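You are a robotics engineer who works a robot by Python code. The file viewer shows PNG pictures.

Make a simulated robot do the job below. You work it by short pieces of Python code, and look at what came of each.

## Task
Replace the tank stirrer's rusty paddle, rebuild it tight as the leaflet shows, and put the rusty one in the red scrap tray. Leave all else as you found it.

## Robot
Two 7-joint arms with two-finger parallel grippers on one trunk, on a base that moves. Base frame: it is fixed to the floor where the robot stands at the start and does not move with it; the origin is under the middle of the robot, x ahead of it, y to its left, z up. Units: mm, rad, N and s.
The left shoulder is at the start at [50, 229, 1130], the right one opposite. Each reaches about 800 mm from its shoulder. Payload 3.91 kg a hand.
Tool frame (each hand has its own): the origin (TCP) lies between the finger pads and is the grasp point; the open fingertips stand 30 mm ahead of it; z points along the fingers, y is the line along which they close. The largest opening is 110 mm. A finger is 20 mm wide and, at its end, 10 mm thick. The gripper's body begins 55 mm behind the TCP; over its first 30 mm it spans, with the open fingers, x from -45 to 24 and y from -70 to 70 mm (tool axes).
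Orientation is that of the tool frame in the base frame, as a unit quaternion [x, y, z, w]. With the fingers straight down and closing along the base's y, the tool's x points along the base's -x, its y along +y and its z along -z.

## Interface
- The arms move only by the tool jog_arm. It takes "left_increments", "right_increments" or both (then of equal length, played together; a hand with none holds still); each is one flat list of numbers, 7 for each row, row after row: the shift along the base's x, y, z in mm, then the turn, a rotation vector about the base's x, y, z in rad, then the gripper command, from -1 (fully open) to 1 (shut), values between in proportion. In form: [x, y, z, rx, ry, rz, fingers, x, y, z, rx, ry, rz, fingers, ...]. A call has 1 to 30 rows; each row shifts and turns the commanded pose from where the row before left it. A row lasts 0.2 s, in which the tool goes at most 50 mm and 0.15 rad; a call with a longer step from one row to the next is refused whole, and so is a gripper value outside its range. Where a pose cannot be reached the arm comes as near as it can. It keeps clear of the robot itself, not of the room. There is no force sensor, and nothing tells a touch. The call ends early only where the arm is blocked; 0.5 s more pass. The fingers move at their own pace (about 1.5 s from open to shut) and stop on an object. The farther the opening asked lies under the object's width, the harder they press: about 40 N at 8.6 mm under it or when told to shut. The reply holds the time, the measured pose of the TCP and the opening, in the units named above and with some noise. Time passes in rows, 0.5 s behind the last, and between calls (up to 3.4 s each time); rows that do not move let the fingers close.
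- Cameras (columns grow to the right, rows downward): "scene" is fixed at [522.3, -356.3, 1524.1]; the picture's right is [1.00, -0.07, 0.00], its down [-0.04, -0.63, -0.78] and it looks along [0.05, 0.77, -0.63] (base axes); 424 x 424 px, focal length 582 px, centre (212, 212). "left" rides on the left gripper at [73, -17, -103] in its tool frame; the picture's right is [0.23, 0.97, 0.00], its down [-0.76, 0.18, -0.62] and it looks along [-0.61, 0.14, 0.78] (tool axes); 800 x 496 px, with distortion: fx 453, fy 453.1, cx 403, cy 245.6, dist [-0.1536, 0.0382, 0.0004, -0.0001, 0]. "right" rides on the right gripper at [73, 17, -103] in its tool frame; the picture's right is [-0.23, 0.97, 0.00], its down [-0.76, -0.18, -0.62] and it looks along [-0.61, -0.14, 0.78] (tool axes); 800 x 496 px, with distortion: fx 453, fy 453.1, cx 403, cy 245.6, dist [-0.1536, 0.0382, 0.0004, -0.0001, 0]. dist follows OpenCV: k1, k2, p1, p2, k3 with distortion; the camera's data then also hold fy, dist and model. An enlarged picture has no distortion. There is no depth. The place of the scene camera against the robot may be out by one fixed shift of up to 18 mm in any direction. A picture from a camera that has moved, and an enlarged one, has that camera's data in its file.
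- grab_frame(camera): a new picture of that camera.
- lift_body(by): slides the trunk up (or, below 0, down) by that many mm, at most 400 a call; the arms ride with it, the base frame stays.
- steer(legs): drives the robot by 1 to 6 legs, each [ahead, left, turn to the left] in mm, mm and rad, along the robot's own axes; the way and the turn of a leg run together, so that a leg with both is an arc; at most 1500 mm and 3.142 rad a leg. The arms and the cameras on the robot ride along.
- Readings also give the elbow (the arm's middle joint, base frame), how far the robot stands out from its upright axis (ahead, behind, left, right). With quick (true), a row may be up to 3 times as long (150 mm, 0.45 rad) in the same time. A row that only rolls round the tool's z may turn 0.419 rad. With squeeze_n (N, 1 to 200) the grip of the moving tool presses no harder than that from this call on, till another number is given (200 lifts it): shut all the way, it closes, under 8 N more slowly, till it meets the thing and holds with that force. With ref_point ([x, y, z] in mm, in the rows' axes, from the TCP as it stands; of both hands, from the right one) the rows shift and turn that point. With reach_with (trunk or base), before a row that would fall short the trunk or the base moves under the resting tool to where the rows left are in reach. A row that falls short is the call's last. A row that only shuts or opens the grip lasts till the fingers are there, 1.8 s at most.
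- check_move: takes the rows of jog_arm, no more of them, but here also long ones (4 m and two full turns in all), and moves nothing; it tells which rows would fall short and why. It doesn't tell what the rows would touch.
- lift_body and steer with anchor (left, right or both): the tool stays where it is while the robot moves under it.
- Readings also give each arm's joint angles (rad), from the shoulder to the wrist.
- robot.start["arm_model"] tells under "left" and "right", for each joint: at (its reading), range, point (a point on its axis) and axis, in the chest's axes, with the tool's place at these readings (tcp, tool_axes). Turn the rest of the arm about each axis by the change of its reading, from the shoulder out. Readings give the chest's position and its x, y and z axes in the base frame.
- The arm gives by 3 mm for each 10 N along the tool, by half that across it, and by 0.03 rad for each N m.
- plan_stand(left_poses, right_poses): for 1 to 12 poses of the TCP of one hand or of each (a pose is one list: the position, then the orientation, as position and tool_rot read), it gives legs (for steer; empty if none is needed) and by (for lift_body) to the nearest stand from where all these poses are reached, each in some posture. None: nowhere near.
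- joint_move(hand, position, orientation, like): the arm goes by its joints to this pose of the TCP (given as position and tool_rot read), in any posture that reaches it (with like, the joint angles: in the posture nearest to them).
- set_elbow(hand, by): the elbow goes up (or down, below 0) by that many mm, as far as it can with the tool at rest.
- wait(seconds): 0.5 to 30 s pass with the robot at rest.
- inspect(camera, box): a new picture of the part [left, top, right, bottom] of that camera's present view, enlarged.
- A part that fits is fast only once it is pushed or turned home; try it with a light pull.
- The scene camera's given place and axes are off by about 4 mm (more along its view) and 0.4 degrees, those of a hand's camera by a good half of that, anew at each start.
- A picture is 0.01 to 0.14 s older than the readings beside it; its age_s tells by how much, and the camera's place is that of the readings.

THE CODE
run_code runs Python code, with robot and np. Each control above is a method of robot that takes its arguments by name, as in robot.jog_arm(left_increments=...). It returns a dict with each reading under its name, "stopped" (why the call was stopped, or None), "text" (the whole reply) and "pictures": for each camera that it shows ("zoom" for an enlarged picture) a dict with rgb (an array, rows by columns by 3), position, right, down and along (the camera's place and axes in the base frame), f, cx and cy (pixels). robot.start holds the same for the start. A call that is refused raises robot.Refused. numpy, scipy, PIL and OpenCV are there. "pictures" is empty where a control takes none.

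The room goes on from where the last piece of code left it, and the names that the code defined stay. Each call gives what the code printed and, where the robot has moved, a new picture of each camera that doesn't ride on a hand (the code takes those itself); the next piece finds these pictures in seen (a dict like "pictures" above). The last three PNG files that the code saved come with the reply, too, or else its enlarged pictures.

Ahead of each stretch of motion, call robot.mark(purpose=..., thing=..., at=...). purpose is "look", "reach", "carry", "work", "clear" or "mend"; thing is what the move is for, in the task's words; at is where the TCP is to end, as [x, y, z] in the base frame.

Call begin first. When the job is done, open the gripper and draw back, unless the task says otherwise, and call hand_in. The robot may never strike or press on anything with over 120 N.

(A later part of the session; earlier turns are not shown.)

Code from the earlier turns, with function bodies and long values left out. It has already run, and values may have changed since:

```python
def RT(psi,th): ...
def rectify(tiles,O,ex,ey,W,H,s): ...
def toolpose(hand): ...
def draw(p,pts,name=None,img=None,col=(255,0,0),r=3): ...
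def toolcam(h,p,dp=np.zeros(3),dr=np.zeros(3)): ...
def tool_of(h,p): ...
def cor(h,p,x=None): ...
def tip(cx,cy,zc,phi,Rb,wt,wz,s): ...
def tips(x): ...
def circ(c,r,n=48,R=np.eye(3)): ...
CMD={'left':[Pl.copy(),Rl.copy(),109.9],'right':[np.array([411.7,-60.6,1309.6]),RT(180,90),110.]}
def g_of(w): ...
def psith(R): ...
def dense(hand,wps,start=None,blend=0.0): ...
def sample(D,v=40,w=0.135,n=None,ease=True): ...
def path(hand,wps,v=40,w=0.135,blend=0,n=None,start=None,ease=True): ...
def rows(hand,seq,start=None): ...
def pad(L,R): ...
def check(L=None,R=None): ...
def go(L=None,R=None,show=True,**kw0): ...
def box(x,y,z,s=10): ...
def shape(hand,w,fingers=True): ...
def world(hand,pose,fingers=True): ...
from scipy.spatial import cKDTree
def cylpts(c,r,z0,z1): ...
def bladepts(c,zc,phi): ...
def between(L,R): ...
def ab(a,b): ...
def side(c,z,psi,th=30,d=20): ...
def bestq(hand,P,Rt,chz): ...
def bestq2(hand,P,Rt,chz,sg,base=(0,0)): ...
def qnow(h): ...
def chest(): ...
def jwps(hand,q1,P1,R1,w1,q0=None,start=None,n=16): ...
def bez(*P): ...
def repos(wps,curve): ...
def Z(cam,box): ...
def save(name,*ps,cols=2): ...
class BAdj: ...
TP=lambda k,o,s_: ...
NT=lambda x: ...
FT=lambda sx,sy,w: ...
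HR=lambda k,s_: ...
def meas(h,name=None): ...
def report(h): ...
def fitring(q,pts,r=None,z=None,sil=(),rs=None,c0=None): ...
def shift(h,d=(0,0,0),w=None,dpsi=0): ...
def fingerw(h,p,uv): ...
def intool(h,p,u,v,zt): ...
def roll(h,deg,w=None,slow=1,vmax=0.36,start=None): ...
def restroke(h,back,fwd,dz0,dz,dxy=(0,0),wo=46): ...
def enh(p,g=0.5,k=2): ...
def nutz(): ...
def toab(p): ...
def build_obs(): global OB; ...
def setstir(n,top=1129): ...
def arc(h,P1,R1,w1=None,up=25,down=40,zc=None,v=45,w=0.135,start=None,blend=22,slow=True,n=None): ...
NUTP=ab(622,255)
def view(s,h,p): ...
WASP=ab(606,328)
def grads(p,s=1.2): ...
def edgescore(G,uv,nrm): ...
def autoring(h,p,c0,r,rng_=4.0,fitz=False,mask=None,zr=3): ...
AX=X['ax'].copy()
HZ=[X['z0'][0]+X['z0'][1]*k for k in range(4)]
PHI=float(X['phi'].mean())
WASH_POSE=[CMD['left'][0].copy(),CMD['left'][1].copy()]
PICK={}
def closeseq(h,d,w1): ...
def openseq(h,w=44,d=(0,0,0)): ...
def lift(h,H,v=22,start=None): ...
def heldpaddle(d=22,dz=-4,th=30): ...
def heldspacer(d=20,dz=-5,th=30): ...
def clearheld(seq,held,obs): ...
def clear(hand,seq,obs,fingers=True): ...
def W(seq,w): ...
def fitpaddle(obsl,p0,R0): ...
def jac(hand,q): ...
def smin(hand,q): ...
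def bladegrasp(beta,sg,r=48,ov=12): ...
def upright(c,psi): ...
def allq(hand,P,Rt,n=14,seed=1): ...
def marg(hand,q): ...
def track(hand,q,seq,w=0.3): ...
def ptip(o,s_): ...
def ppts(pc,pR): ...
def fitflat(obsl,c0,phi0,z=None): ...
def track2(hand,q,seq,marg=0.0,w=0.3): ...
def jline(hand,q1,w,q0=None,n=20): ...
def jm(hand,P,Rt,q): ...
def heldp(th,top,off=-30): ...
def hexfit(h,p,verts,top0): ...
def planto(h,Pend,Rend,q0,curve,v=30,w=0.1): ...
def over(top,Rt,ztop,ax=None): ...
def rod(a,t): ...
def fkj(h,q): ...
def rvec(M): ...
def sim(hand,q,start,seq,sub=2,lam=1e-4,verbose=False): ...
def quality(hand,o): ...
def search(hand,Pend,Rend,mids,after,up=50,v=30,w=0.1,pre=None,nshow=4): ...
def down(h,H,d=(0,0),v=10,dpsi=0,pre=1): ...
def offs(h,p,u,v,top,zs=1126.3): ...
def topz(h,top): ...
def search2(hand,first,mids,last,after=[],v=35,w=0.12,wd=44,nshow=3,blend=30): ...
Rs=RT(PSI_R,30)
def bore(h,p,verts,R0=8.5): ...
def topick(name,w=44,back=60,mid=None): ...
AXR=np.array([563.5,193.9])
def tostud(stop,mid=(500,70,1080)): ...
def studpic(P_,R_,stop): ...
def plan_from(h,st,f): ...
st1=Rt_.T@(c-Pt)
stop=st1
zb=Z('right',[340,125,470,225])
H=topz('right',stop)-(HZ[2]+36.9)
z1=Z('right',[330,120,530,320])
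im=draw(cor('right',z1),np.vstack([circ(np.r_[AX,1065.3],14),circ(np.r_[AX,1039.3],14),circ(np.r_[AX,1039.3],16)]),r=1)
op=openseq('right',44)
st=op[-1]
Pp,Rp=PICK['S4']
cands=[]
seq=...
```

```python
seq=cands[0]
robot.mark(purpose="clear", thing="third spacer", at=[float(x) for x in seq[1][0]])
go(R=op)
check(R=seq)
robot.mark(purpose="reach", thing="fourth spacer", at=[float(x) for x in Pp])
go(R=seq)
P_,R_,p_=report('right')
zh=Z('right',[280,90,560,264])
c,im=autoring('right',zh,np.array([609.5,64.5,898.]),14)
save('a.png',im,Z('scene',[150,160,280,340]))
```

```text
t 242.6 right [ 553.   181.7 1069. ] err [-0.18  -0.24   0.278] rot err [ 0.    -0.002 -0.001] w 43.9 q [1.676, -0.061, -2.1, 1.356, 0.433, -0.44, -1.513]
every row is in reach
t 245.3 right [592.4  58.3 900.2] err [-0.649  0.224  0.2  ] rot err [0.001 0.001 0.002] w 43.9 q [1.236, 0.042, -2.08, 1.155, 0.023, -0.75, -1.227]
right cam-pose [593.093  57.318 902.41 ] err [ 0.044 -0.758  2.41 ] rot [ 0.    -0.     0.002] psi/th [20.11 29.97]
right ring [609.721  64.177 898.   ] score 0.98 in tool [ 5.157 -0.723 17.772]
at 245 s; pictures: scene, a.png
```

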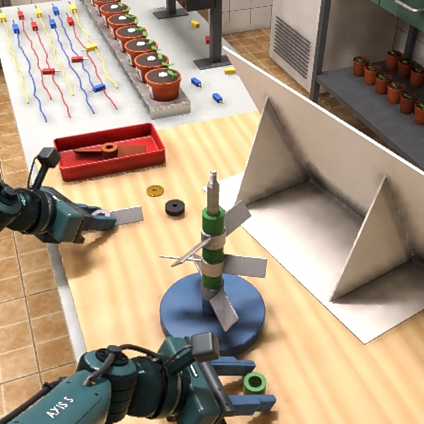

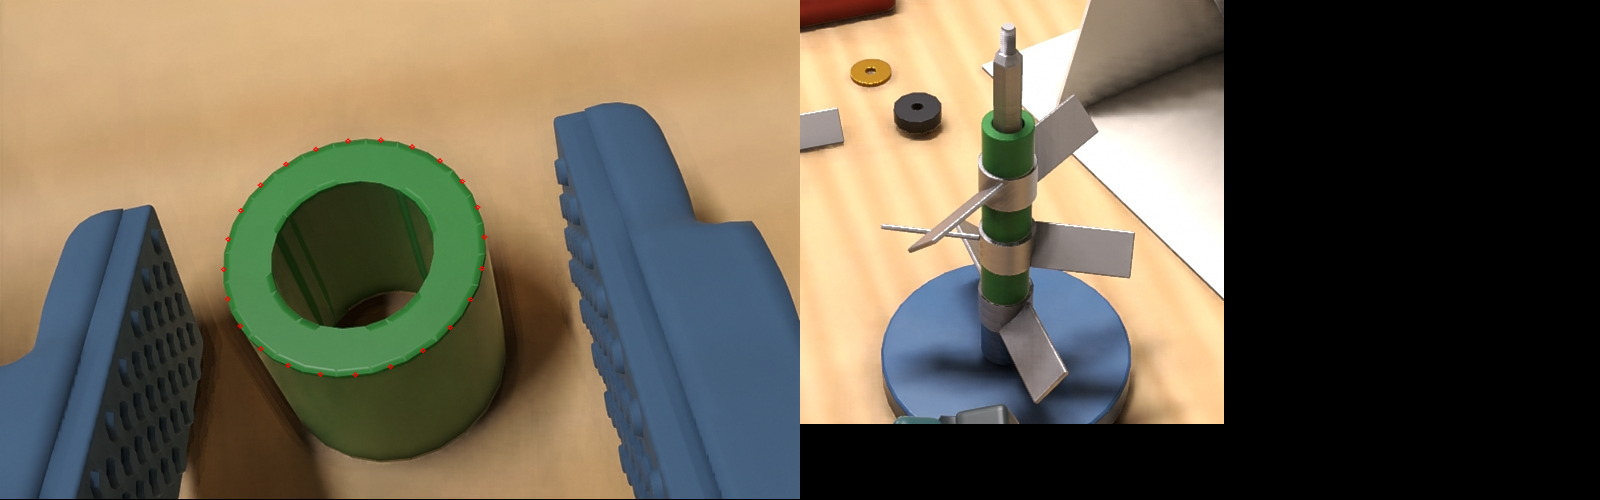

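```python
go(R=closeseq('right',(-0.2,0.5,0),32))
P_,R_,p_=report('right')
zh=Z('right',[280,90,560,264])
c,im=autoring('right',zh,np.array([609.6,64.3,898.]),14)
Pt,Rt_=tool_of('right',zh); stop=Rt_.T@(c-Pt)
report('left')
zl=Z('left',[355,135,455,215])
save('a.png',im,zl)
```

```text
t 246.8 right [593.4  58.6 900.6] err [0.551 0.024 0.6  ] rot err [0.    0.001 0.004] w 25.4 q [1.232, 0.042, -2.08, 1.152, 0.019, -0.749, -1.225]
right cam-pose [592.413  57.449 900.888] err [-0.436 -1.127  0.888] rot [ 0.    -0.     0.003] psi/th [20.18 29.99]
right ring [608.832  63.681 898.   ] score 0.87 in tool [ 6.277 -0.186 16.653]
left cam-pose [378.641 397.7   899.562] err [1.14  0.721 0.119] rot [-0.     0.001  0.   ] psi/th [42.6  35.07]
at 247 s; pictures: scene, a.png
```

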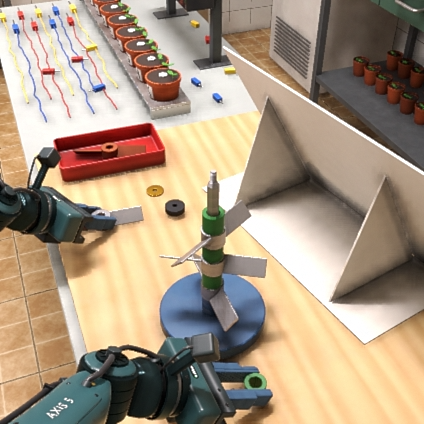

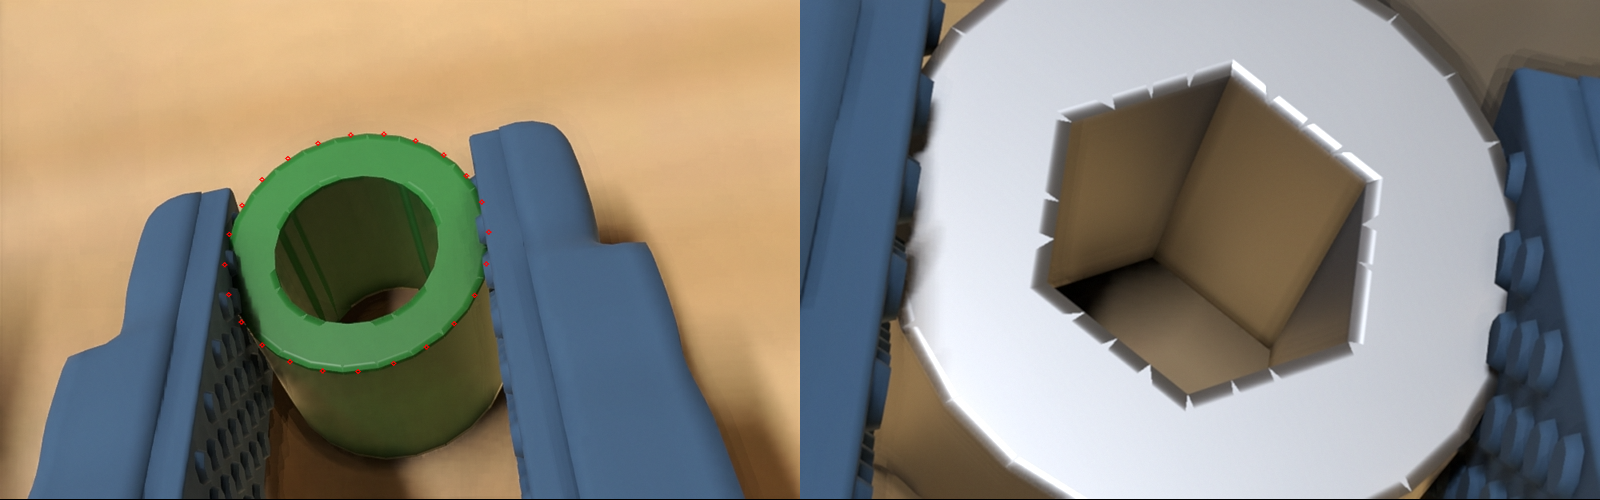

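```python
ltop=bore('left',zl,[(430,75),(568,184),(549,341),(392,394),(252,287),(270,121)])
print(ltop)
OB.pop('P4',None); OB.pop('S4',None)
Ri=RT(PHI+30,35)
Pi=over(ltop,Ri,1126.3+4+22)
print(Pi,psith(Ri))
dn=path('left',[(Pi-[0,0,1152.3-(HZ[3]+10.6)],Ri,0)],v=14,start=[Pi,Ri,0])
import itertools
mids=[((x,y,z),ps,th) for x in (450,480) for y in (330,350) for z in (1055,1090) for ps in (-35,-50,-60) for th in (18,24,30)]
best=search('left',Pi,Ri,mids,dn,up=40,pre=[-25,35,28],nshow=8)
```

```text
at -6: [ 4.081  0.041 16.256] r 8.55 blade - heading -29.14
[ 4.081  0.041 16.256]
[ 552.333  205.218 1158.281] (np.float64(-42.73642273224848), np.float64(35.0))
Traceback (most recent call last):
  File "code146", line 10, in <module>
    best=search('left',Pi,Ri,mids,dn,up=40,pre=[-25,35,28],nshow=8)
  File "code99", line 27, in search
    wps=[(a[0]+[0,0,up],a[1],a[2])]+[(np.array(p,float),RT(ps,th),a[2]) for p,ps,th in m]+([(Pend+pre,Rend,a[2])] if pre is not None else [])+[(Pend,Rend,a[2])]
                                                                            ^^^^^^^
TypeError: cannot unpack non-iterable int object
at 247 s; pictures: none, as the robot has not moved
```

```python
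best=search('left',Pi,Ri,[[m] for m in mids],dn,up=40,pre=[-25,35,28],nshow=8)
print(type(best),len(best))
```

```text
0.17 [((450, 350, 1055), -50, 30)] 26 [(0.28, 0.26), (0.28, 0.26), (0.28, 0.26)] [ 1.07  1.05 -0.98  1.86 -1.73  0.82 -0.04] [ 0.95  1.04 -1.03  1.83 -1.79  0.68 -0.08]
0.16 [((450, 330, 1055), -60, 30)] 27 [(0.28, 0.25), (0.28, 0.25), (0.28, 0.26)] [ 1.12  1.07 -1.05  1.86 -1.71  0.79 -0.03] [ 1.    1.06 -1.1   1.83 -1.78  0.65 -0.07]
0.11 [((450, 350, 1090), -60, 30)] 27 [(0.26, 0.24), (0.26, 0.29), (0.26, 0.25)] [ 0.9   0.97 -0.75  1.86 -1.8   0.94 -0.07] [ 0.77  0.97 -0.79  1.83 -1.85  0.79 -0.13]
0.08 [((480, 330, 1090), -50, 24)] 24 [(0.27, 0.33), (0.27, 0.34), (0.27, 0.34)] [ 1.2   1.08 -1.15  1.86 -1.69  0.75 -0.02] [ 1.08  1.07 -1.21  1.83 -1.76  0.6  -0.06]
0.02 [((450, 350, 1090), -35, 24)] 23 [(0.24, 0.35), (0.24, 0.38), (0.24, 0.35)] [ 1.44  1.11 -1.45  1.86 -1.62  0.63 -0.01] [ 1.32  1.1  -1.51  1.83 -1.7   0.49 -0.02]
-0.02 [((480, 330, 1055), -35, 24)] 23 [(0.29, 0.47), (0.29, 0.39), (0.29, 0.45)] [ 1.59  1.12 -1.63  1.86 -1.57  0.56 -0.01] [ 1.47  1.1  -1.69  1.83 -1.67  0.42 -0.  ]
-0.06 [((450, 350, 1055), -60, 30)] 28 [(0.26, 0.46), (0.28, 0.25), (0.28, 0.37)] [ 2.05  1.03 -2.22  1.86 -1.35  0.33 -0.07] [ 1.93  0.99 -2.3   1.83 -1.47  0.15 -0.  ]
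-0.18 [((450, 350, 1090), -50, 30)] 25 [(0.11, 0.37), (0.11, 0.43), (0.1, 0.29)] [-0.78  2.36  0.42  1.86  0.26  0.11 -1.45] [-1.04  2.27  0.59  1.83  0.19  0.02 -1.55]
<class 'list'> 72
at 247 s; pictures: none, as the robot has not moved
```

```python
b=best[0]
print([type(x) for x in b])
L=[x for x in b if isinstance(x,list) and len(x)>10][0]
o=sim('left',qnow('left'),CMD['left'],L)
for s,qq in zip(L,o): print(np.round(s[0]),np.round(psith(s[1]),0),np.round(qq,2))
clear('left',W(L,29),OB)
hpl=heldp(35,ltop)
clearheld(L,hpl,OB)
between(L,[CMD['right']])
check(L=L)
```

```text
[<class 'float'>, <class 'list'>, <class 'list'>, <class 'list'>]
[378. 397. 914.] [43. 35.] [ 0.59  1.21 -1.46  2.09 -0.12 -1.47 -1.05]
[380. 395. 941.] [39. 35.] [ 0.62  1.27 -1.44  2.18 -0.1  -1.44 -1.1 ]
[385. 392. 951.] [34. 35.] [ 0.63  1.32 -1.45  2.21 -0.13 -1.35 -1.15]
[389. 390. 958.] [28. 34.] [ 0.64  1.37 -1.45  2.22 -0.16 -1.25 -1.18]
[393. 387. 965.] [22. 34.] [ 0.65  1.42 -1.46  2.23 -0.19 -1.14 -1.21]
[398. 384. 972.] [17. 34.] [ 0.66  1.46 -1.45  2.24 -0.22 -1.02 -1.24]
[402. 381. 978.] [11. 33.] [ 0.67  1.5  -1.45  2.23 -0.25 -0.9  -1.27]
[406. 378. 985.] [ 6. 33.] [ 0.68  1.54 -1.44  2.22 -0.27 -0.78 -1.3 ]
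[411. 375. 992.] [ 0. 33.] [ 0.69  1.57 -1.43  2.21 -0.29 -0.65 -1.32]
[415. 373. 999.] [-5. 32.] [ 0.7   1.6  -1.42  2.19 -0.31 -0.52 -1.35]
[ 419.  370. 1006.] [-11.  32.] [ 0.71  1.62 -1.4   2.16 -0.32 -0.39 -1.37]
[ 424.  367. 1013.] [-17.  32.] [ 0.73  1.63 -1.38  2.12 -0.33 -0.26 -1.4 ]
[ 428.  364. 1020.] [-22.  31.] [ 0.74  1.63 -1.36  2.08 -0.33 -0.12 -1.44]
[ 433.  361. 1027.] [-28.  31.] [ 0.65  1.63 -1.24  2.04 -0.29  0.01 -1.51]
[ 437.  359. 1034.] [-33.  31.] [ 0.52  1.63 -1.07  1.99 -0.36  0.13 -1.48]
[ 441.  356. 1041.] [-39.  31.] [ 0.52  1.61 -1.03  1.94 -0.42  0.27 -1.45]
[ 446.  353. 1048.] [-44.  30.] [ 0.54  1.58 -1.    1.88 -0.47  0.4  -1.44]
[ 456.  341. 1065.] [-49.  30.] [ 0.59  1.53 -0.95  1.86 -0.63  0.5  -1.3 ]
[ 468.  324. 1086.] [-48.  31.] [ 0.66  1.5  -0.93  1.89 -0.85  0.52 -1.04]
[ 480.  307. 1106.] [-47.  32.] [ 0.74  1.45 -0.92  1.92 -1.07  0.55 -0.78]
[ 492.  290. 1126.] [-46.  33.] [ 0.83  1.4  -0.92  1.94 -1.25  0.61 -0.55]
[ 504.  273. 1147.] [-45.  34.] [ 0.92  1.33 -0.92  1.94 -1.4   0.68 -0.36]
[ 516.  256. 1167.] [-44.  34.] [ 1.    1.26 -0.92  1.94 -1.51  0.76 -0.22]
[ 532.  234. 1175.] [-43.  35.] [ 1.06  1.16 -0.94  1.91 -1.62  0.82 -0.1 ]
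[ 547.  212. 1164.] [-43.  35.] [ 1.07  1.08 -0.97  1.87 -1.7   0.82 -0.05]
[ 552.  205. 1158.] [-43.  35.] [ 1.07  1.05 -0.98  1.86 -1.73  0.82 -0.04]
left 26 {'stir': (12.8, 25), 'table': (16.6, 0), 'minz': 888.6}
held {'board': (156.4, 0), 'tray': (125.9, 0), 'pen': (305.7, 25), 'nut': (40.0, 0), 'stir': (10.5, 24), 'washer': (61.3, 0), 'table': (14.1, 0)}
between hands 162.3 25
every row is in reach
at 247 s; pictures: scene
```

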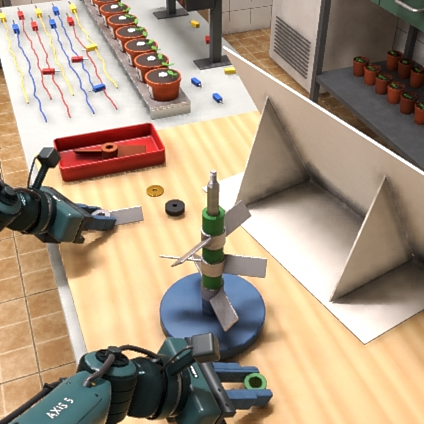

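```python
robot.mark(purpose="carry", thing="fourth paddle", at=[float(x) for x in over(ltop,Ri,HZ[3]+10.6)])
go(L=L)
P_,R_,p_=report('left')
zl=Z('left',[355,135,455,215])
im=draw(cor('left',zl),np.vstack([circ(np.r_[AX,1126.3],3.15),circ(np.r_[AX,1125.5],4)]),r=1)
zs=Z('scene',[170,120,260,210])
save('a.png',im,zs)
```

```text
t 252.4 left [ 554.7  207.1 1159.5] err [2.367 1.882 1.219] rot err [-0.005 -0.001 -0.004] w 28.6 q [1.096, 1.052, -1.002, 1.847, -1.705, 0.81, -0.054]
left cam-pose [ 555.204  207.787 1159.749] err [2.87  2.569 1.468] rot [-0.004 -0.002 -0.004] psi/th [-42.97  34.73]
at 252 s; pictures: scene, a.png
```

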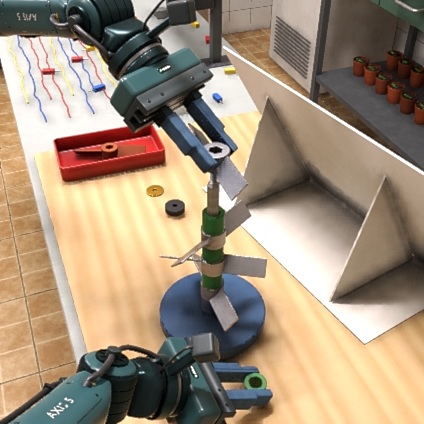

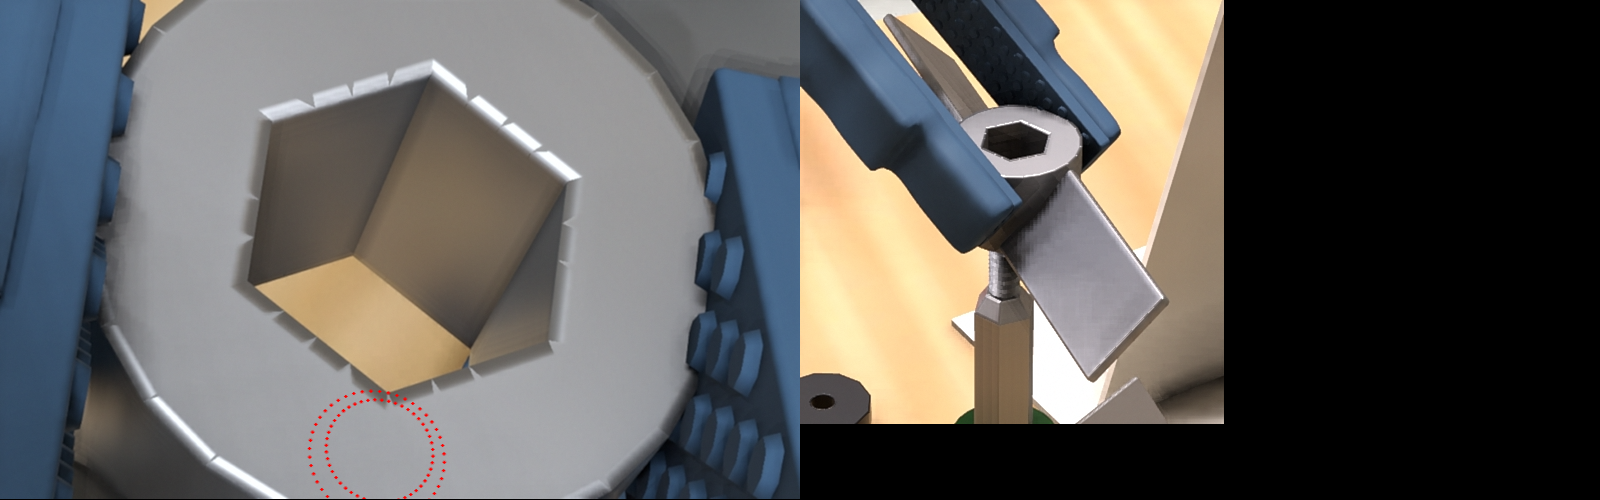

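```python
go(L=down('left',18.5,(-2.2,-1.8)))
P_,R_,p_=report('left')
zl=Z('left',[355,135,455,215])
im=draw(cor('left',zl),np.vstack([circ(np.r_[AX,1126.3],3.15)]),r=1)
zs=Z('scene',[170,120,260,210])
save('a.png',im,zs)
```

```text
t 253.7 left [ 550.4  203.6 1139.3] err [ 0.267  0.182 -0.481] rot err [-0.005 -0.001 -0.004] w 28.6 q [1.052, 1.056, -1.016, 1.857, -1.74, 0.766, -0.047]
left cam-pose [ 551.666  204.747 1139.175] err [ 1.532  1.329 -0.605] rot [-0.005 -0.001 -0.004] psi/th [-42.97  34.73]
at 254 s; pictures: scene, a.png
```

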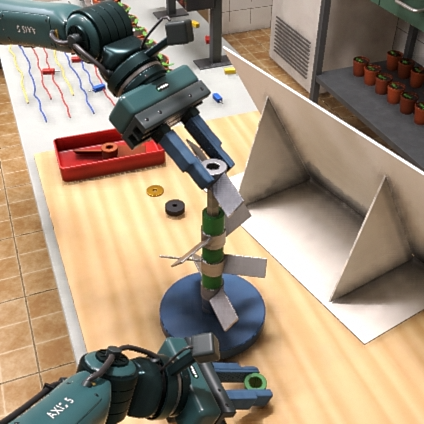

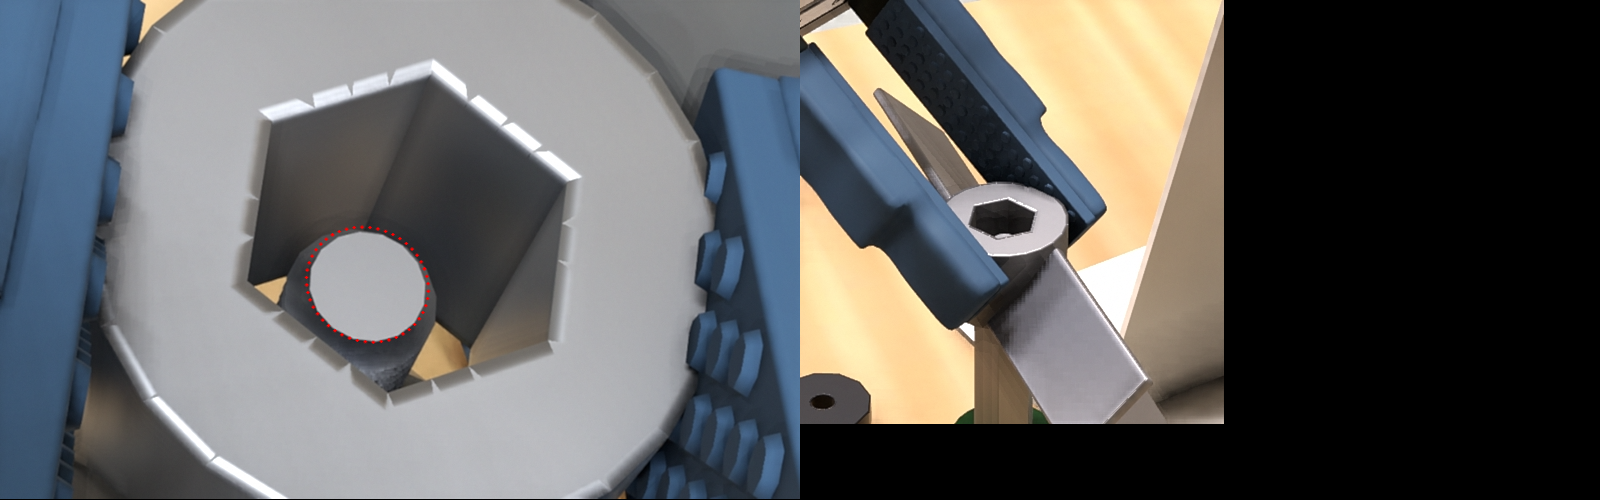

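```python
d=offs('left',zl,367,286,ltop)
go(L=down('left',20,tuple(d*0.8),dpsi=-0.5))
P_,R_,p_=report('left')
zl=Z('left',[355,135,455,215]); save('a.png',zl); print(topz('left',ltop))
```

```text
stud [ 563.712  194.641 1126.3  ] bore [ 563.101  194.012 1133.268] move by [0.611 0.629]
t 255.1 left [ 550.7  203.8 1121.2] err [ 0.078 -0.121  1.419] rot err [-0.003 -0.003 -0.001] w 28.6 q [1.016, 1.052, -1.026, 1.845, -1.745, 0.728, -0.08]
left cam-pose [ 552.385  205.456 1120.126] err [1.762 1.535 0.345] rot [-0.004 -0.002 -0.004] psi/th [-43.45  34.77]
1113.8
at 255 s; pictures: scene, a.png
```

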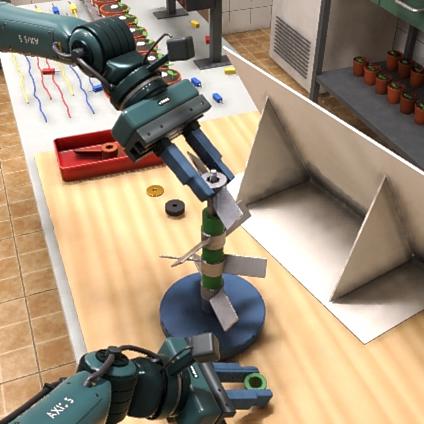

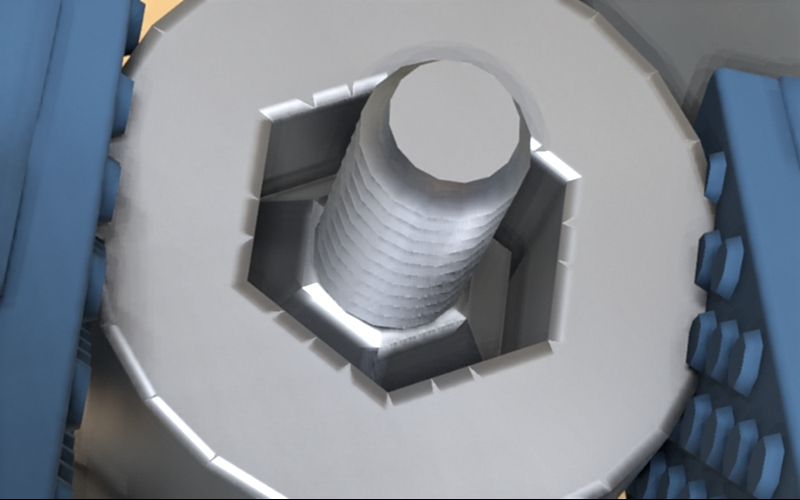

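```python
H=topz('left',ltop)-(HZ[3]+10.7)
go(L=down('left',H,(0,0),v=12))
P_,R_,p_=report('left')
z1=Z('left',[300,110,500,290])
im=draw(cor('left',z1),np.vstack([circ(np.r_[AX,1087.1],16),circ(np.r_[AX,1065.1],16)]),r=1)
save('a.png',im,Z('scene',[165,160,265,260]))
```

```text
t 256.5 left [ 552.7  203.2 1094. ] err [ 2.078 -0.721  1.17 ] rot err [-0.002 -0.001 -0.001] w 28.6 q [0.965, 1.044, -1.044, 1.824, -1.77, 0.672, -0.105]
left cam-pose [ 552.544  205.403 1093.432] err [1.922 1.482 0.602] rot [-0.002 -0.002 -0.004] psi/th [-43.45  34.86]
at 257 s; pictures: scene, a.png
```

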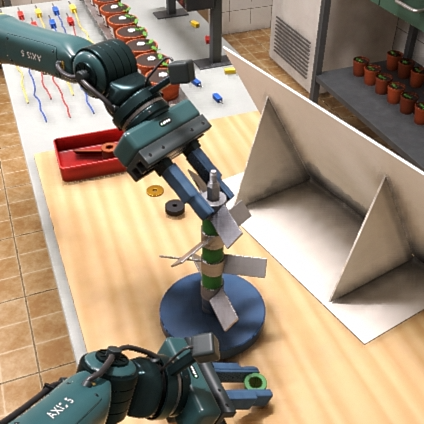

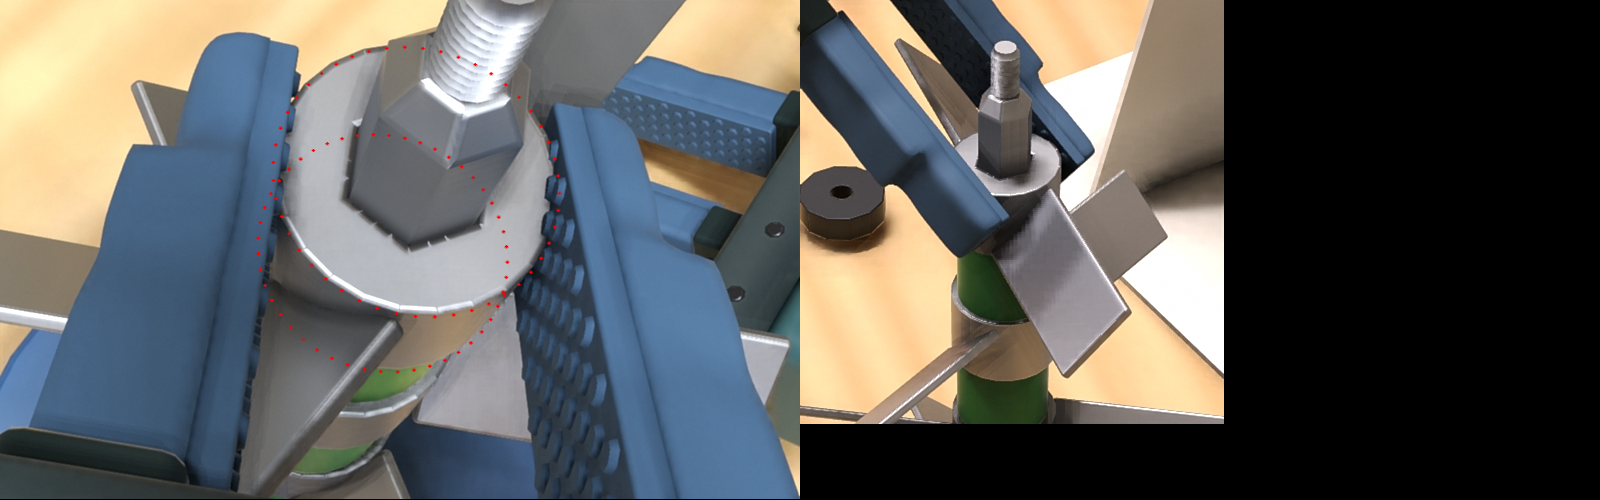

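```python
setstir(4,1126)
print(WASH_POSE, NUTP, WASP)
op=openseq('left',42)
st=op[-1]
cands=[]
Wp=np.array([478.8,496.8,902.5])
for psw in (60,80,95):
  Rw=RT(psw,90)
  for mid,psm,thm in [((490,330,1130),0,60),((480,360,1100),15,70),((480,380,1080),30,75)]:
        wps=[(st[0]-60*st[1][:,2],st[1],42),(np.array(mid,float),RT(psm,thm),44),(Wp+[0,-15,70],Rw,48),(Wp+[0,0,18],Rw,48)]
        seq=path('left',wps,v=36,w=0.135,blend=22,start=st)
        o=sim('left',qnow('left'),st,seq)
        print(psw,mid,psm,len(seq),quality('left',o),np.round(o[-1],2))
        clear('left',seq[1:],OB)
        cands.append(seq)
```

```text
[array([476.872, 497.086, 905.3  ]), array([[-0.087,  0.996, -0.   ],
       [ 0.996,  0.087,  0.   ],
       [ 0.   ,  0.   , -1.   ]])] [514.369 432.47 ] [476.872 497.086]
60 (490, 330, 1130) 0 20 (0.47, 0.17) [ 0.91  1.06 -1.09  1.15 -1.81  1.34  1.09]
left 19 {'board': (49.8, 14), 'tray': (43.8, 18), 'nut': (22.4, 18), 'stir': (12.9, 0), 'washer': (16.6, 18), 'table': (18.5, 18), 'minz': 890.5}
60 (480, 360, 1100) 15 20 (0.48, 0.17) [ 0.91  1.06 -1.09  1.15 -1.81  1.34  1.09]
left 19 {'board': (49.2, 14), 'tray': (43.8, 18), 'nut': (22.4, 18), 'stir': (12.4, 1), 'washer': (16.6, 18), 'table': (18.5, 18), 'minz': 890.5}
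60 (480, 380, 1080) 30 20 (0.44, 0.17) [ 0.9   1.06 -1.08  1.15 -1.81  1.34  1.09]
left 19 {'board': (49.6, 14), 'tray': (43.8, 18), 'nut': (22.4, 18), 'stir': (11.1, 1), 'washer': (16.6, 18), 'table': (18.5, 18), 'minz': 890.5}
80 (490, 330, 1130) 0 22 (0.47, 0.18) [ 0.89  1.05 -1.06  1.15 -1.82  1.35  1.44]
left 21 {'board': (57.6, 17), 'tray': (53.2, 20), 'nut': (30.9, 19), 'stir': (13.1, 0), 'washer': (16.6, 20), 'table': (18.5, 20), 'minz': 890.5}
80 (480, 360, 1100) 15 22 (0.48, 0.17) [ 0.89  1.05 -1.07  1.15 -1.82  1.35  1.44]
left 21 {'board': (57.6, 17), 'tray': (53.2, 20), 'nut': (30.9, 20), 'stir': (12.1, 1), 'washer': (16.6, 20), 'table': (18.5, 20), 'minz': 890.5}
80 (480, 380, 1080) 30 22 (0.43, 0.18) [ 0.89  1.05 -1.06  1.15 -1.82  1.35  1.44]
left 21 {'board': (57.1, 17), 'tray': (53.2, 20), 'nut': (30.9, 19), 'stir': (10.9, 1), 'washer': (16.6, 20), 'table': (18.5, 20), 'minz': 890.5}
95 (490, 330, 1130) 0 24 (0.47, 0.18) [ 0.88  1.05 -1.04  1.15 -1.83  1.36  1.7 ]
left 23 {'board': (56.9, 18), 'nut': (38.7, 21), 'stir': (13.0, 0), 'washer': (16.6, 22), 'table': (18.5, 22), 'minz': 890.5}
95 (480, 360, 1100) 15 24 (0.48, 0.17) [ 0.88  1.05 -1.05  1.15 -1.83  1.35  1.7 ]
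left 23 {'board': (56.6, 18), 'nut': (38.7, 21), 'stir': (12.2, 1), 'washer': (16.6, 22), 'table': (18.5, 22), 'minz': 890.5}
95 (480, 380, 1080) 30 24 (0.43, 0.18) [ 0.87  1.05 -1.04  1.15 -1.83  1.36  1.7 ]
left 23 {'board': (55.9, 18), 'nut': (38.7, 21), 'stir': (10.9, 1), 'washer': (16.6, 22), 'table': (18.5, 22), 'minz': 890.5}
at 257 s; pictures: none, as the robot has not moved
```

```python
seq=cands[6]
robot.mark(purpose="clear", thing="fourth paddle", at=[float(x) for x in seq[1][0]])
go(L=op)
check(L=seq)
robot.mark(purpose="reach", thing="washer", at=[float(x) for x in Wp])
go(L=seq)
P_,R_,p_=report('left')
zl=Z('left',[270,70,510,220])
c,im=autoring('left',zl,np.array([478.8,496.8,876.]),16)
save('a.png',im,Z('scene',[150,150,280,340]))
```

```text
t 257.7 left [ 552.5  203.2 1094. ] err [ 1.878 -0.721  1.17 ] rot err [-0.003 -0.001 -0.004] w 42.5 q [0.963, 1.044, -1.044, 1.824, -1.77, 0.672, -0.105]
every row is in reach
t 262.9 left [477.2 495.4 921.4] err [-1.6 -1.4  0.9] rot err [0.001 0.001 0.002] w 47.6 q [0.857, 1.051, -1.007, 1.164, -1.85, 1.372, 1.702]
left cam-pose [477.963 496.748 922.064] err [-0.837 -0.052  1.564] rot [ 0.001  0.002 -0.002] psi/th [94.86 89.91]
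left ring [478.479 495.635 876.   ] score 0.8 in tool [-1.223  0.486 46.061]
at 263 s; pictures: scene, a.png
```

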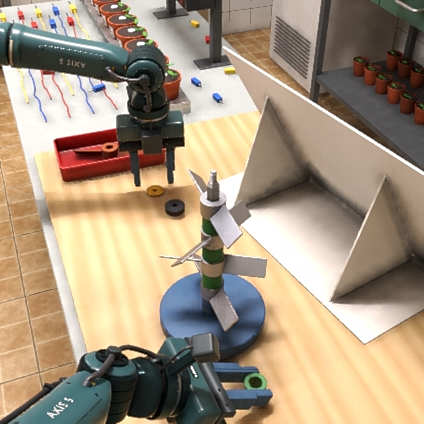

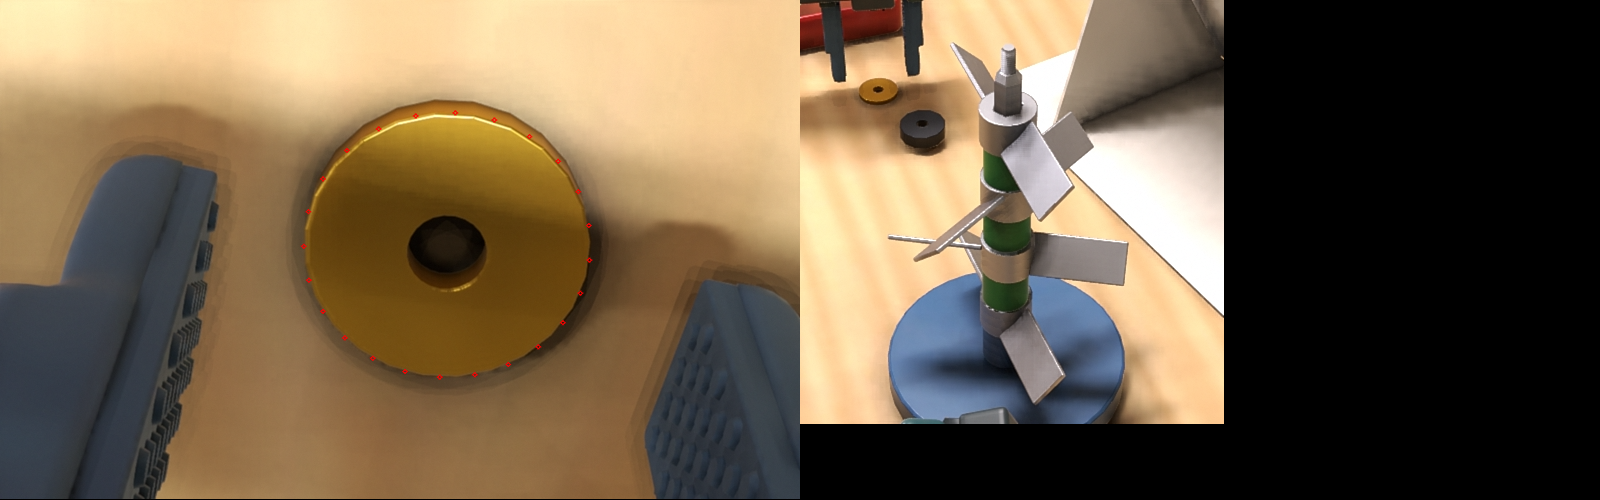

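```python
seq=down('left',18.3,(0.5,-1.0),v=9)
seq=[[s[0],s[1],42] for s in seq]
go(L=seq)
P_,R_,p_=report('left')
zl=Z('left',[270,90,510,240])
c,im=autoring('left',zl,np.array([478.5,495.6,876.]),16)
c,im2=autoring('left',zl,np.array([478.5,495.6,876.]),16,fitz=True)
save('a.png',im,Z('scene',[125,160,185,220]))
```

```text
t 264.2 left [481.1 495.9 903.1] err [1.8 0.1 0.9] rot err [0.001 0.001 0.002] w 42.0 q [0.843, 1.012, -1.016, 1.108, -1.862, 1.337, 1.682]
left cam-pose [480.26  495.589 902.797] err [ 0.96  -0.211  0.597] rot [0.003 0.003 0.   ] psi/th [95.  89.8]
left ring [477.461 496.206 876.   ] score 0.73 in tool [ 0.766 -2.654 26.808]
left ring [477.767 495.127 874.5  ] score 0.89 in tool [-0.341 -2.44  28.304]
at 264 s; pictures: scene, a.png
```

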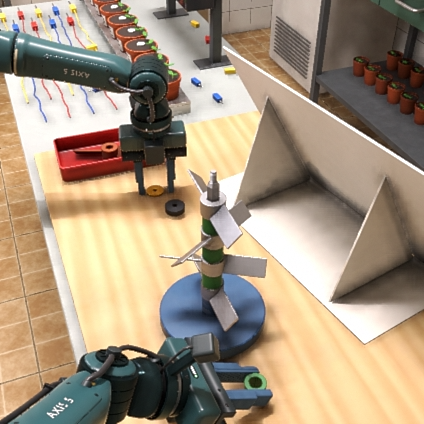

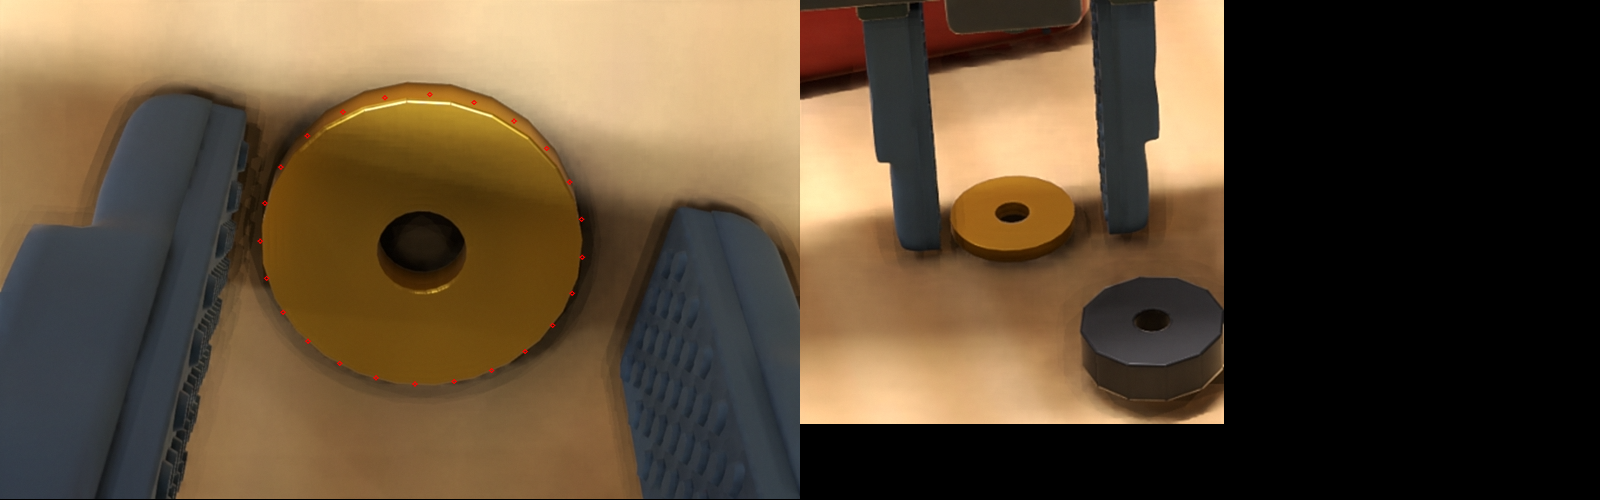

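```python
cs=closeseq('left',(-2.0,-0.4,-1.3),36)
print([(np.round(o[0],1),o[2]) for o in cs])
go(L=cs)
P_,R_,p_=report('left')
zl=Z('left',[270,90,510,240])
c,im=autoring('left',zl,np.array([478.0,495.3,875.5]),16,fitz=True)
save('a.png',im,Z('scene',[125,160,185,220]))
```

```text
[(array([477.3, 495.4, 900.9]), 42), (array([477.3, 495.4, 900.9]), 38), (array([477.3, 495.4, 900.9]), 0), (array([477.3, 495.4, 900.9]), 0)]
t 265.4 left [479.1 494.8 902.1] err [ 1.8 -0.6  1.2] rot err [ 0.001  0.001 -0.001] w 30.8 q [0.838, 1.018, -1.016, 1.115, -1.861, 1.332, 1.686]
left cam-pose [480.166 495.317 902.493] err [ 2.866 -0.083  1.593] rot [ 0.003  0.001 -0.001] psi/th [94.96 89.84]
left ring [480.11  494.838 875.   ] score 0.84 in tool [-0.547 -0.08  27.491]
at 265 s; pictures: scene, a.png
```

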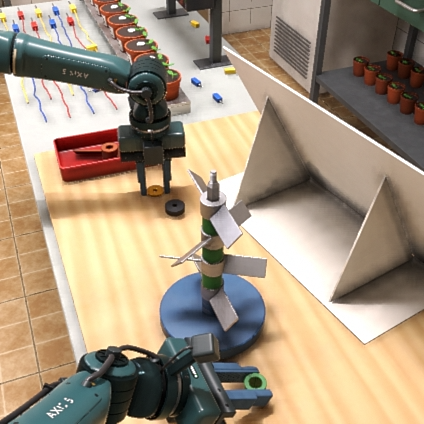

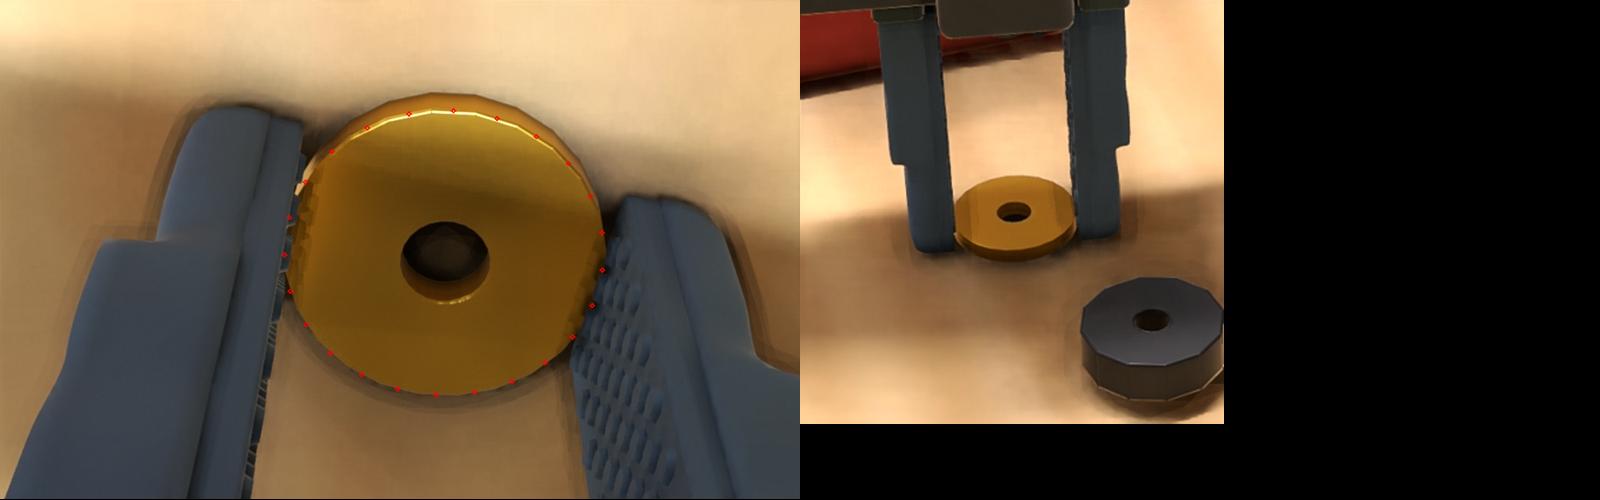

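```python
wtop=np.array([-0.3,-0.08,27.2])
for mid in [(515,70,1080),(530,60,1080),(540,55,1090)]:
    seq=tostud(stop,mid=mid)
    o=sim('right',qnow('right'),CMD['right'],seq)
    print(mid,len(seq),quality('right',o),np.round(o[-1],2),np.round(seq[-1][0],1),psith(seq[-1][1]))
    clear('right',W(seq,26),OB)
    clearheld(seq,heldspacer(),OB)
    between([CMD['left']],seq)
```

```text
(515, 70, 1080) 18 (0.37, 0.15) [ 1.84 -0.03 -2.06  1.43  0.7  -0.44 -1.68] [ 551.7  180.9 1142.2] (np.float64(47.3), np.float64(29.999999999999996))
right 18 {'pen': (38.6, 0), 'stir': (7.8, 17), 'minz': 893.1}
held {'board': (169.1, 12), 'tray': (434.5, 17), 'pen': (97.2, 0), 'nut': (310.0, 17), 'stir': (4.8, 17), 'washer': (371.3, 17), 'table': (260.9, 0)}
between hands 248.5 17
(530, 60, 1080) 18 (0.36, 0.15) [ 1.85 -0.04 -2.07  1.43  0.7  -0.43 -1.66] [ 551.7  180.9 1142.2] (np.float64(47.3), np.float64(29.999999999999996))
right 18 {'pen': (38.5, 0), 'stir': (7.8, 17), 'minz': 893.0}
held {'board': (169.1, 12), 'tray': (434.5, 17), 'pen': (97.2, 0), 'nut': (310.0, 17), 'stir': (4.8, 17), 'washer': (371.3, 17), 'table': (260.9, 0)}
between hands 248.5 17
(540, 55, 1090) 18 (0.36, 0.14) [ 1.85 -0.04 -2.07  1.43  0.7  -0.43 -1.66] [ 551.7  180.9 1142.2] (np.float64(47.3), np.float64(29.999999999999996))
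right 18 {'pen': (38.6, 0), 'stir': (7.8, 17), 'minz': 893.1}
held {'board': (169.1, 12), 'tray': (434.5, 17), 'pen': (97.2, 0), 'nut': (310.0, 17), 'stir': (4.8, 17), 'washer': (371.3, 17), 'table': (260.9, 0)}
between hands 248.5 17
at 265 s; pictures: none, as the robot has not moved
```

```python
seq=tostud(stop,mid=(540,55,1090))
check(R=seq)
robot.mark(purpose="carry", thing="fourth spacer", at=[float(x) for x in over(stop,Rs,HZ[3]+36.8,AXR)])
go(R=seq)
P_,R_,p_=report('right')
zb,im=studpic(P_,R_,stop)
Pt,Rt_=tool_of('right',zb)
c,im=autoring('right',zb,Pt+Rt_@stop,14)
st1=Rt_.T@(c-Pt)
save('a.png',im,Z('scene',[170,120,260,210]))
```

```text
every row is in reach
t 269.3 right [ 550.9  179.6 1141.1] err [-0.828 -1.269 -1.091] rot err [ 0.001 -0.004 -0.002] w 25.4 q [1.857, -0.035, -2.072, 1.429, 0.691, -0.433, -1.648]
right cam-pose [ 552.185  179.09  1142.281] err [ 0.457 -1.778  0.091] rot [-0.    -0.005 -0.001] psi/th [47.22 29.82]
right ring [ 564.053  191.983 1139.445] score 0.83 in tool [ 6.254 -0.056 16.614]
at 269 s; pictures: scene, a.png
```

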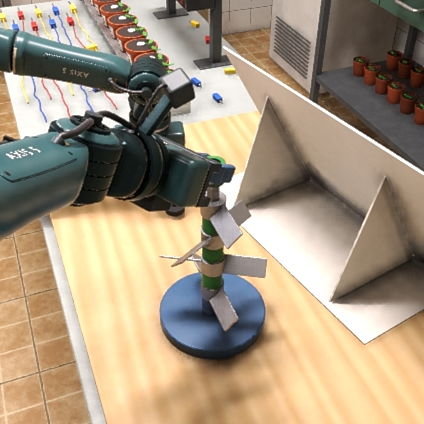

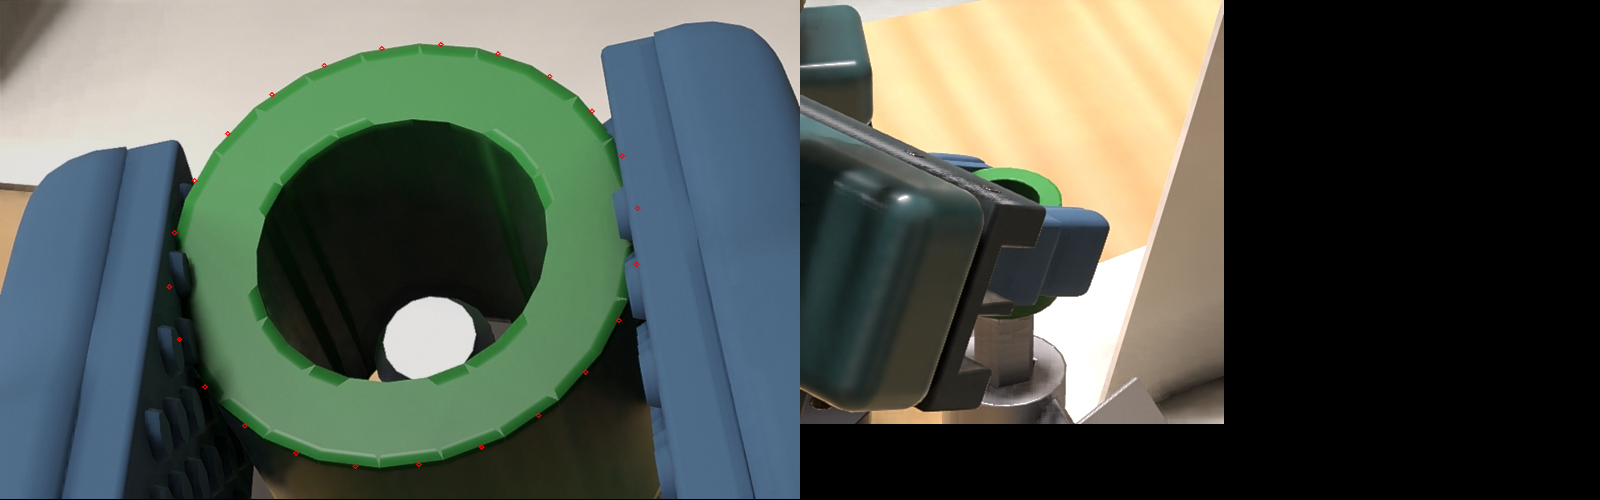

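```python
d=offs('right',zb,429,338,st1); stop=st1
H=topz('right',stop)-(HZ[3]+36.9)
print(H)
go(R=down('right',H,tuple(d*0.8),v=9))
P_,R_,p_=report('right')
z1=Z('right',[330,120,530,320])
im=draw(cor('right',z1),np.vstack([circ(np.r_[AX,1113.1],14),circ(np.r_[AX,1087.1],14),circ(np.r_[AX,1087.1],16)]),r=1)
save('a.png',im,Z('scene',[170,150,260,240]))
```

```text
stud [ 564.333  192.969 1126.3  ] bore [ 564.053  191.983 1139.445] move by [0.28  0.986]
26.249868658321247
t 270.9 right [ 550.8  182.6 1115.9] err [-1.152  0.943 -0.041] rot err [ 0.001 -0.004 -0.002] w 25.3 q [1.778, -0.035, -2.059, 1.414, 0.599, -0.452, -1.623]
right cam-pose [ 551.881  181.202 1116.541] err [-0.071 -0.456  0.6  ] rot [ 0.003 -0.004 -0.001] psi/th [47.24 29.7 ]
at 271 s; pictures: scene, a.png
```

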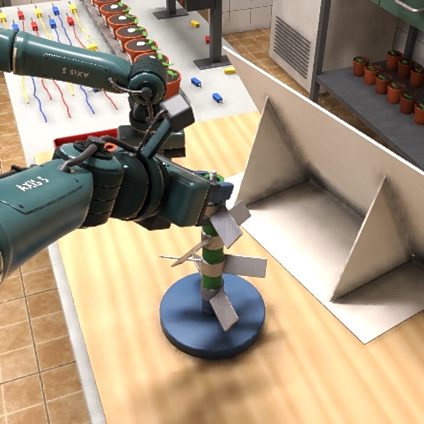

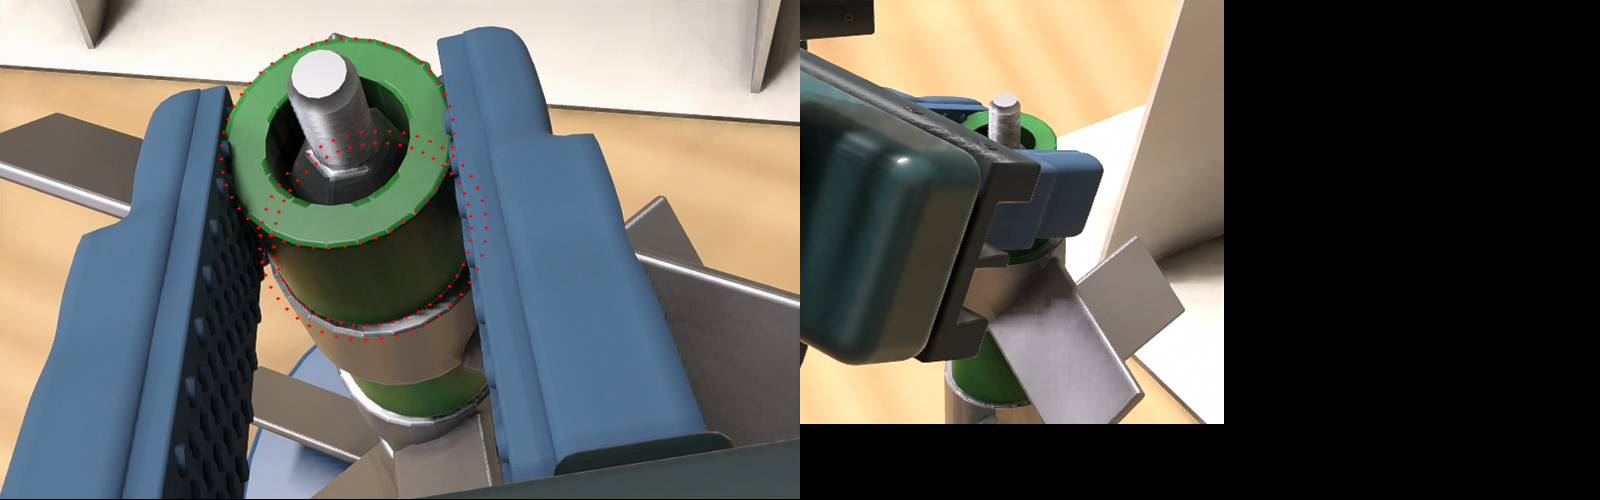

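```python
OB['stir']=np.vstack([OB['stir']]+[circ(np.r_[AX,z],14) for z in (1113,1106,1099,1092)])
Ph,Rh=side(AX,HZ[2],PHI+120,10,22)
print(Ph,psith(Rh))
op=openseq('right',48)
st=op[-1]
cands=[]
for back in (50,60):
  for b2 in (45,55):
        wps=[(st[0]-back*RT(47.3,15)[:,2],RT(47.3,27),48),(Ph-b2*Rh[:,2],Rh,48),(Ph,Rh,48)]
        seq=path('right',wps,v=26,w=0.12,blend=14,start=st)
        o=sim('right',qnow('right'),st,seq)
        print(back,b2,len(seq),quality('right',o),np.round(o[-1],2))
        print([round(min(cKDTree(OB['stir']).query(world('right',s))[0]),1) for s in seq] if False else '')
        clear('right',seq[1:-2],{'stir':OB['stir']}); clear('right',seq[-2:],{'stir':OB['stir']})
        cands.append(seq)
```

```text
[ 549.102  178.65  1032.165] (np.float64(47.263577267751515), np.float64(10.0))
50 45 8 (0.41, 0.25) [ 1.18  0.07 -1.76  1.31 -0.51 -0.5  -1.28]

right 5 {'stir': (7.3, 3), 'minz': 1003.6}
right 2 {'stir': (7.0, 1), 'minz': 997.4}
50 55 9 (0.41, 0.23) [ 1.18  0.07 -1.76  1.31 -0.51 -0.51 -1.27]

right 6 {'stir': (10.2, 3), 'minz': 1002.8}
right 2 {'stir': (7.0, 1), 'minz': 997.4}
60 45 9 (0.41, 0.23) [ 1.18  0.07 -1.76  1.31 -0.51 -0.51 -1.27]

right 6 {'stir': (9.8, 3), 'minz': 1003.0}
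right 2 {'stir': (7.0, 1), 'minz': 997.4}
60 55 9 (0.41, 0.24) [ 1.19  0.07 -1.77  1.31 -0.51 -0.51 -1.27]

right 6 {'stir': (13.9, 3), 'minz': 1003.2}
right 2 {'stir': (7.0, 1), 'minz': 997.4}
at 271 s; pictures: none, as the robot has not moved
```

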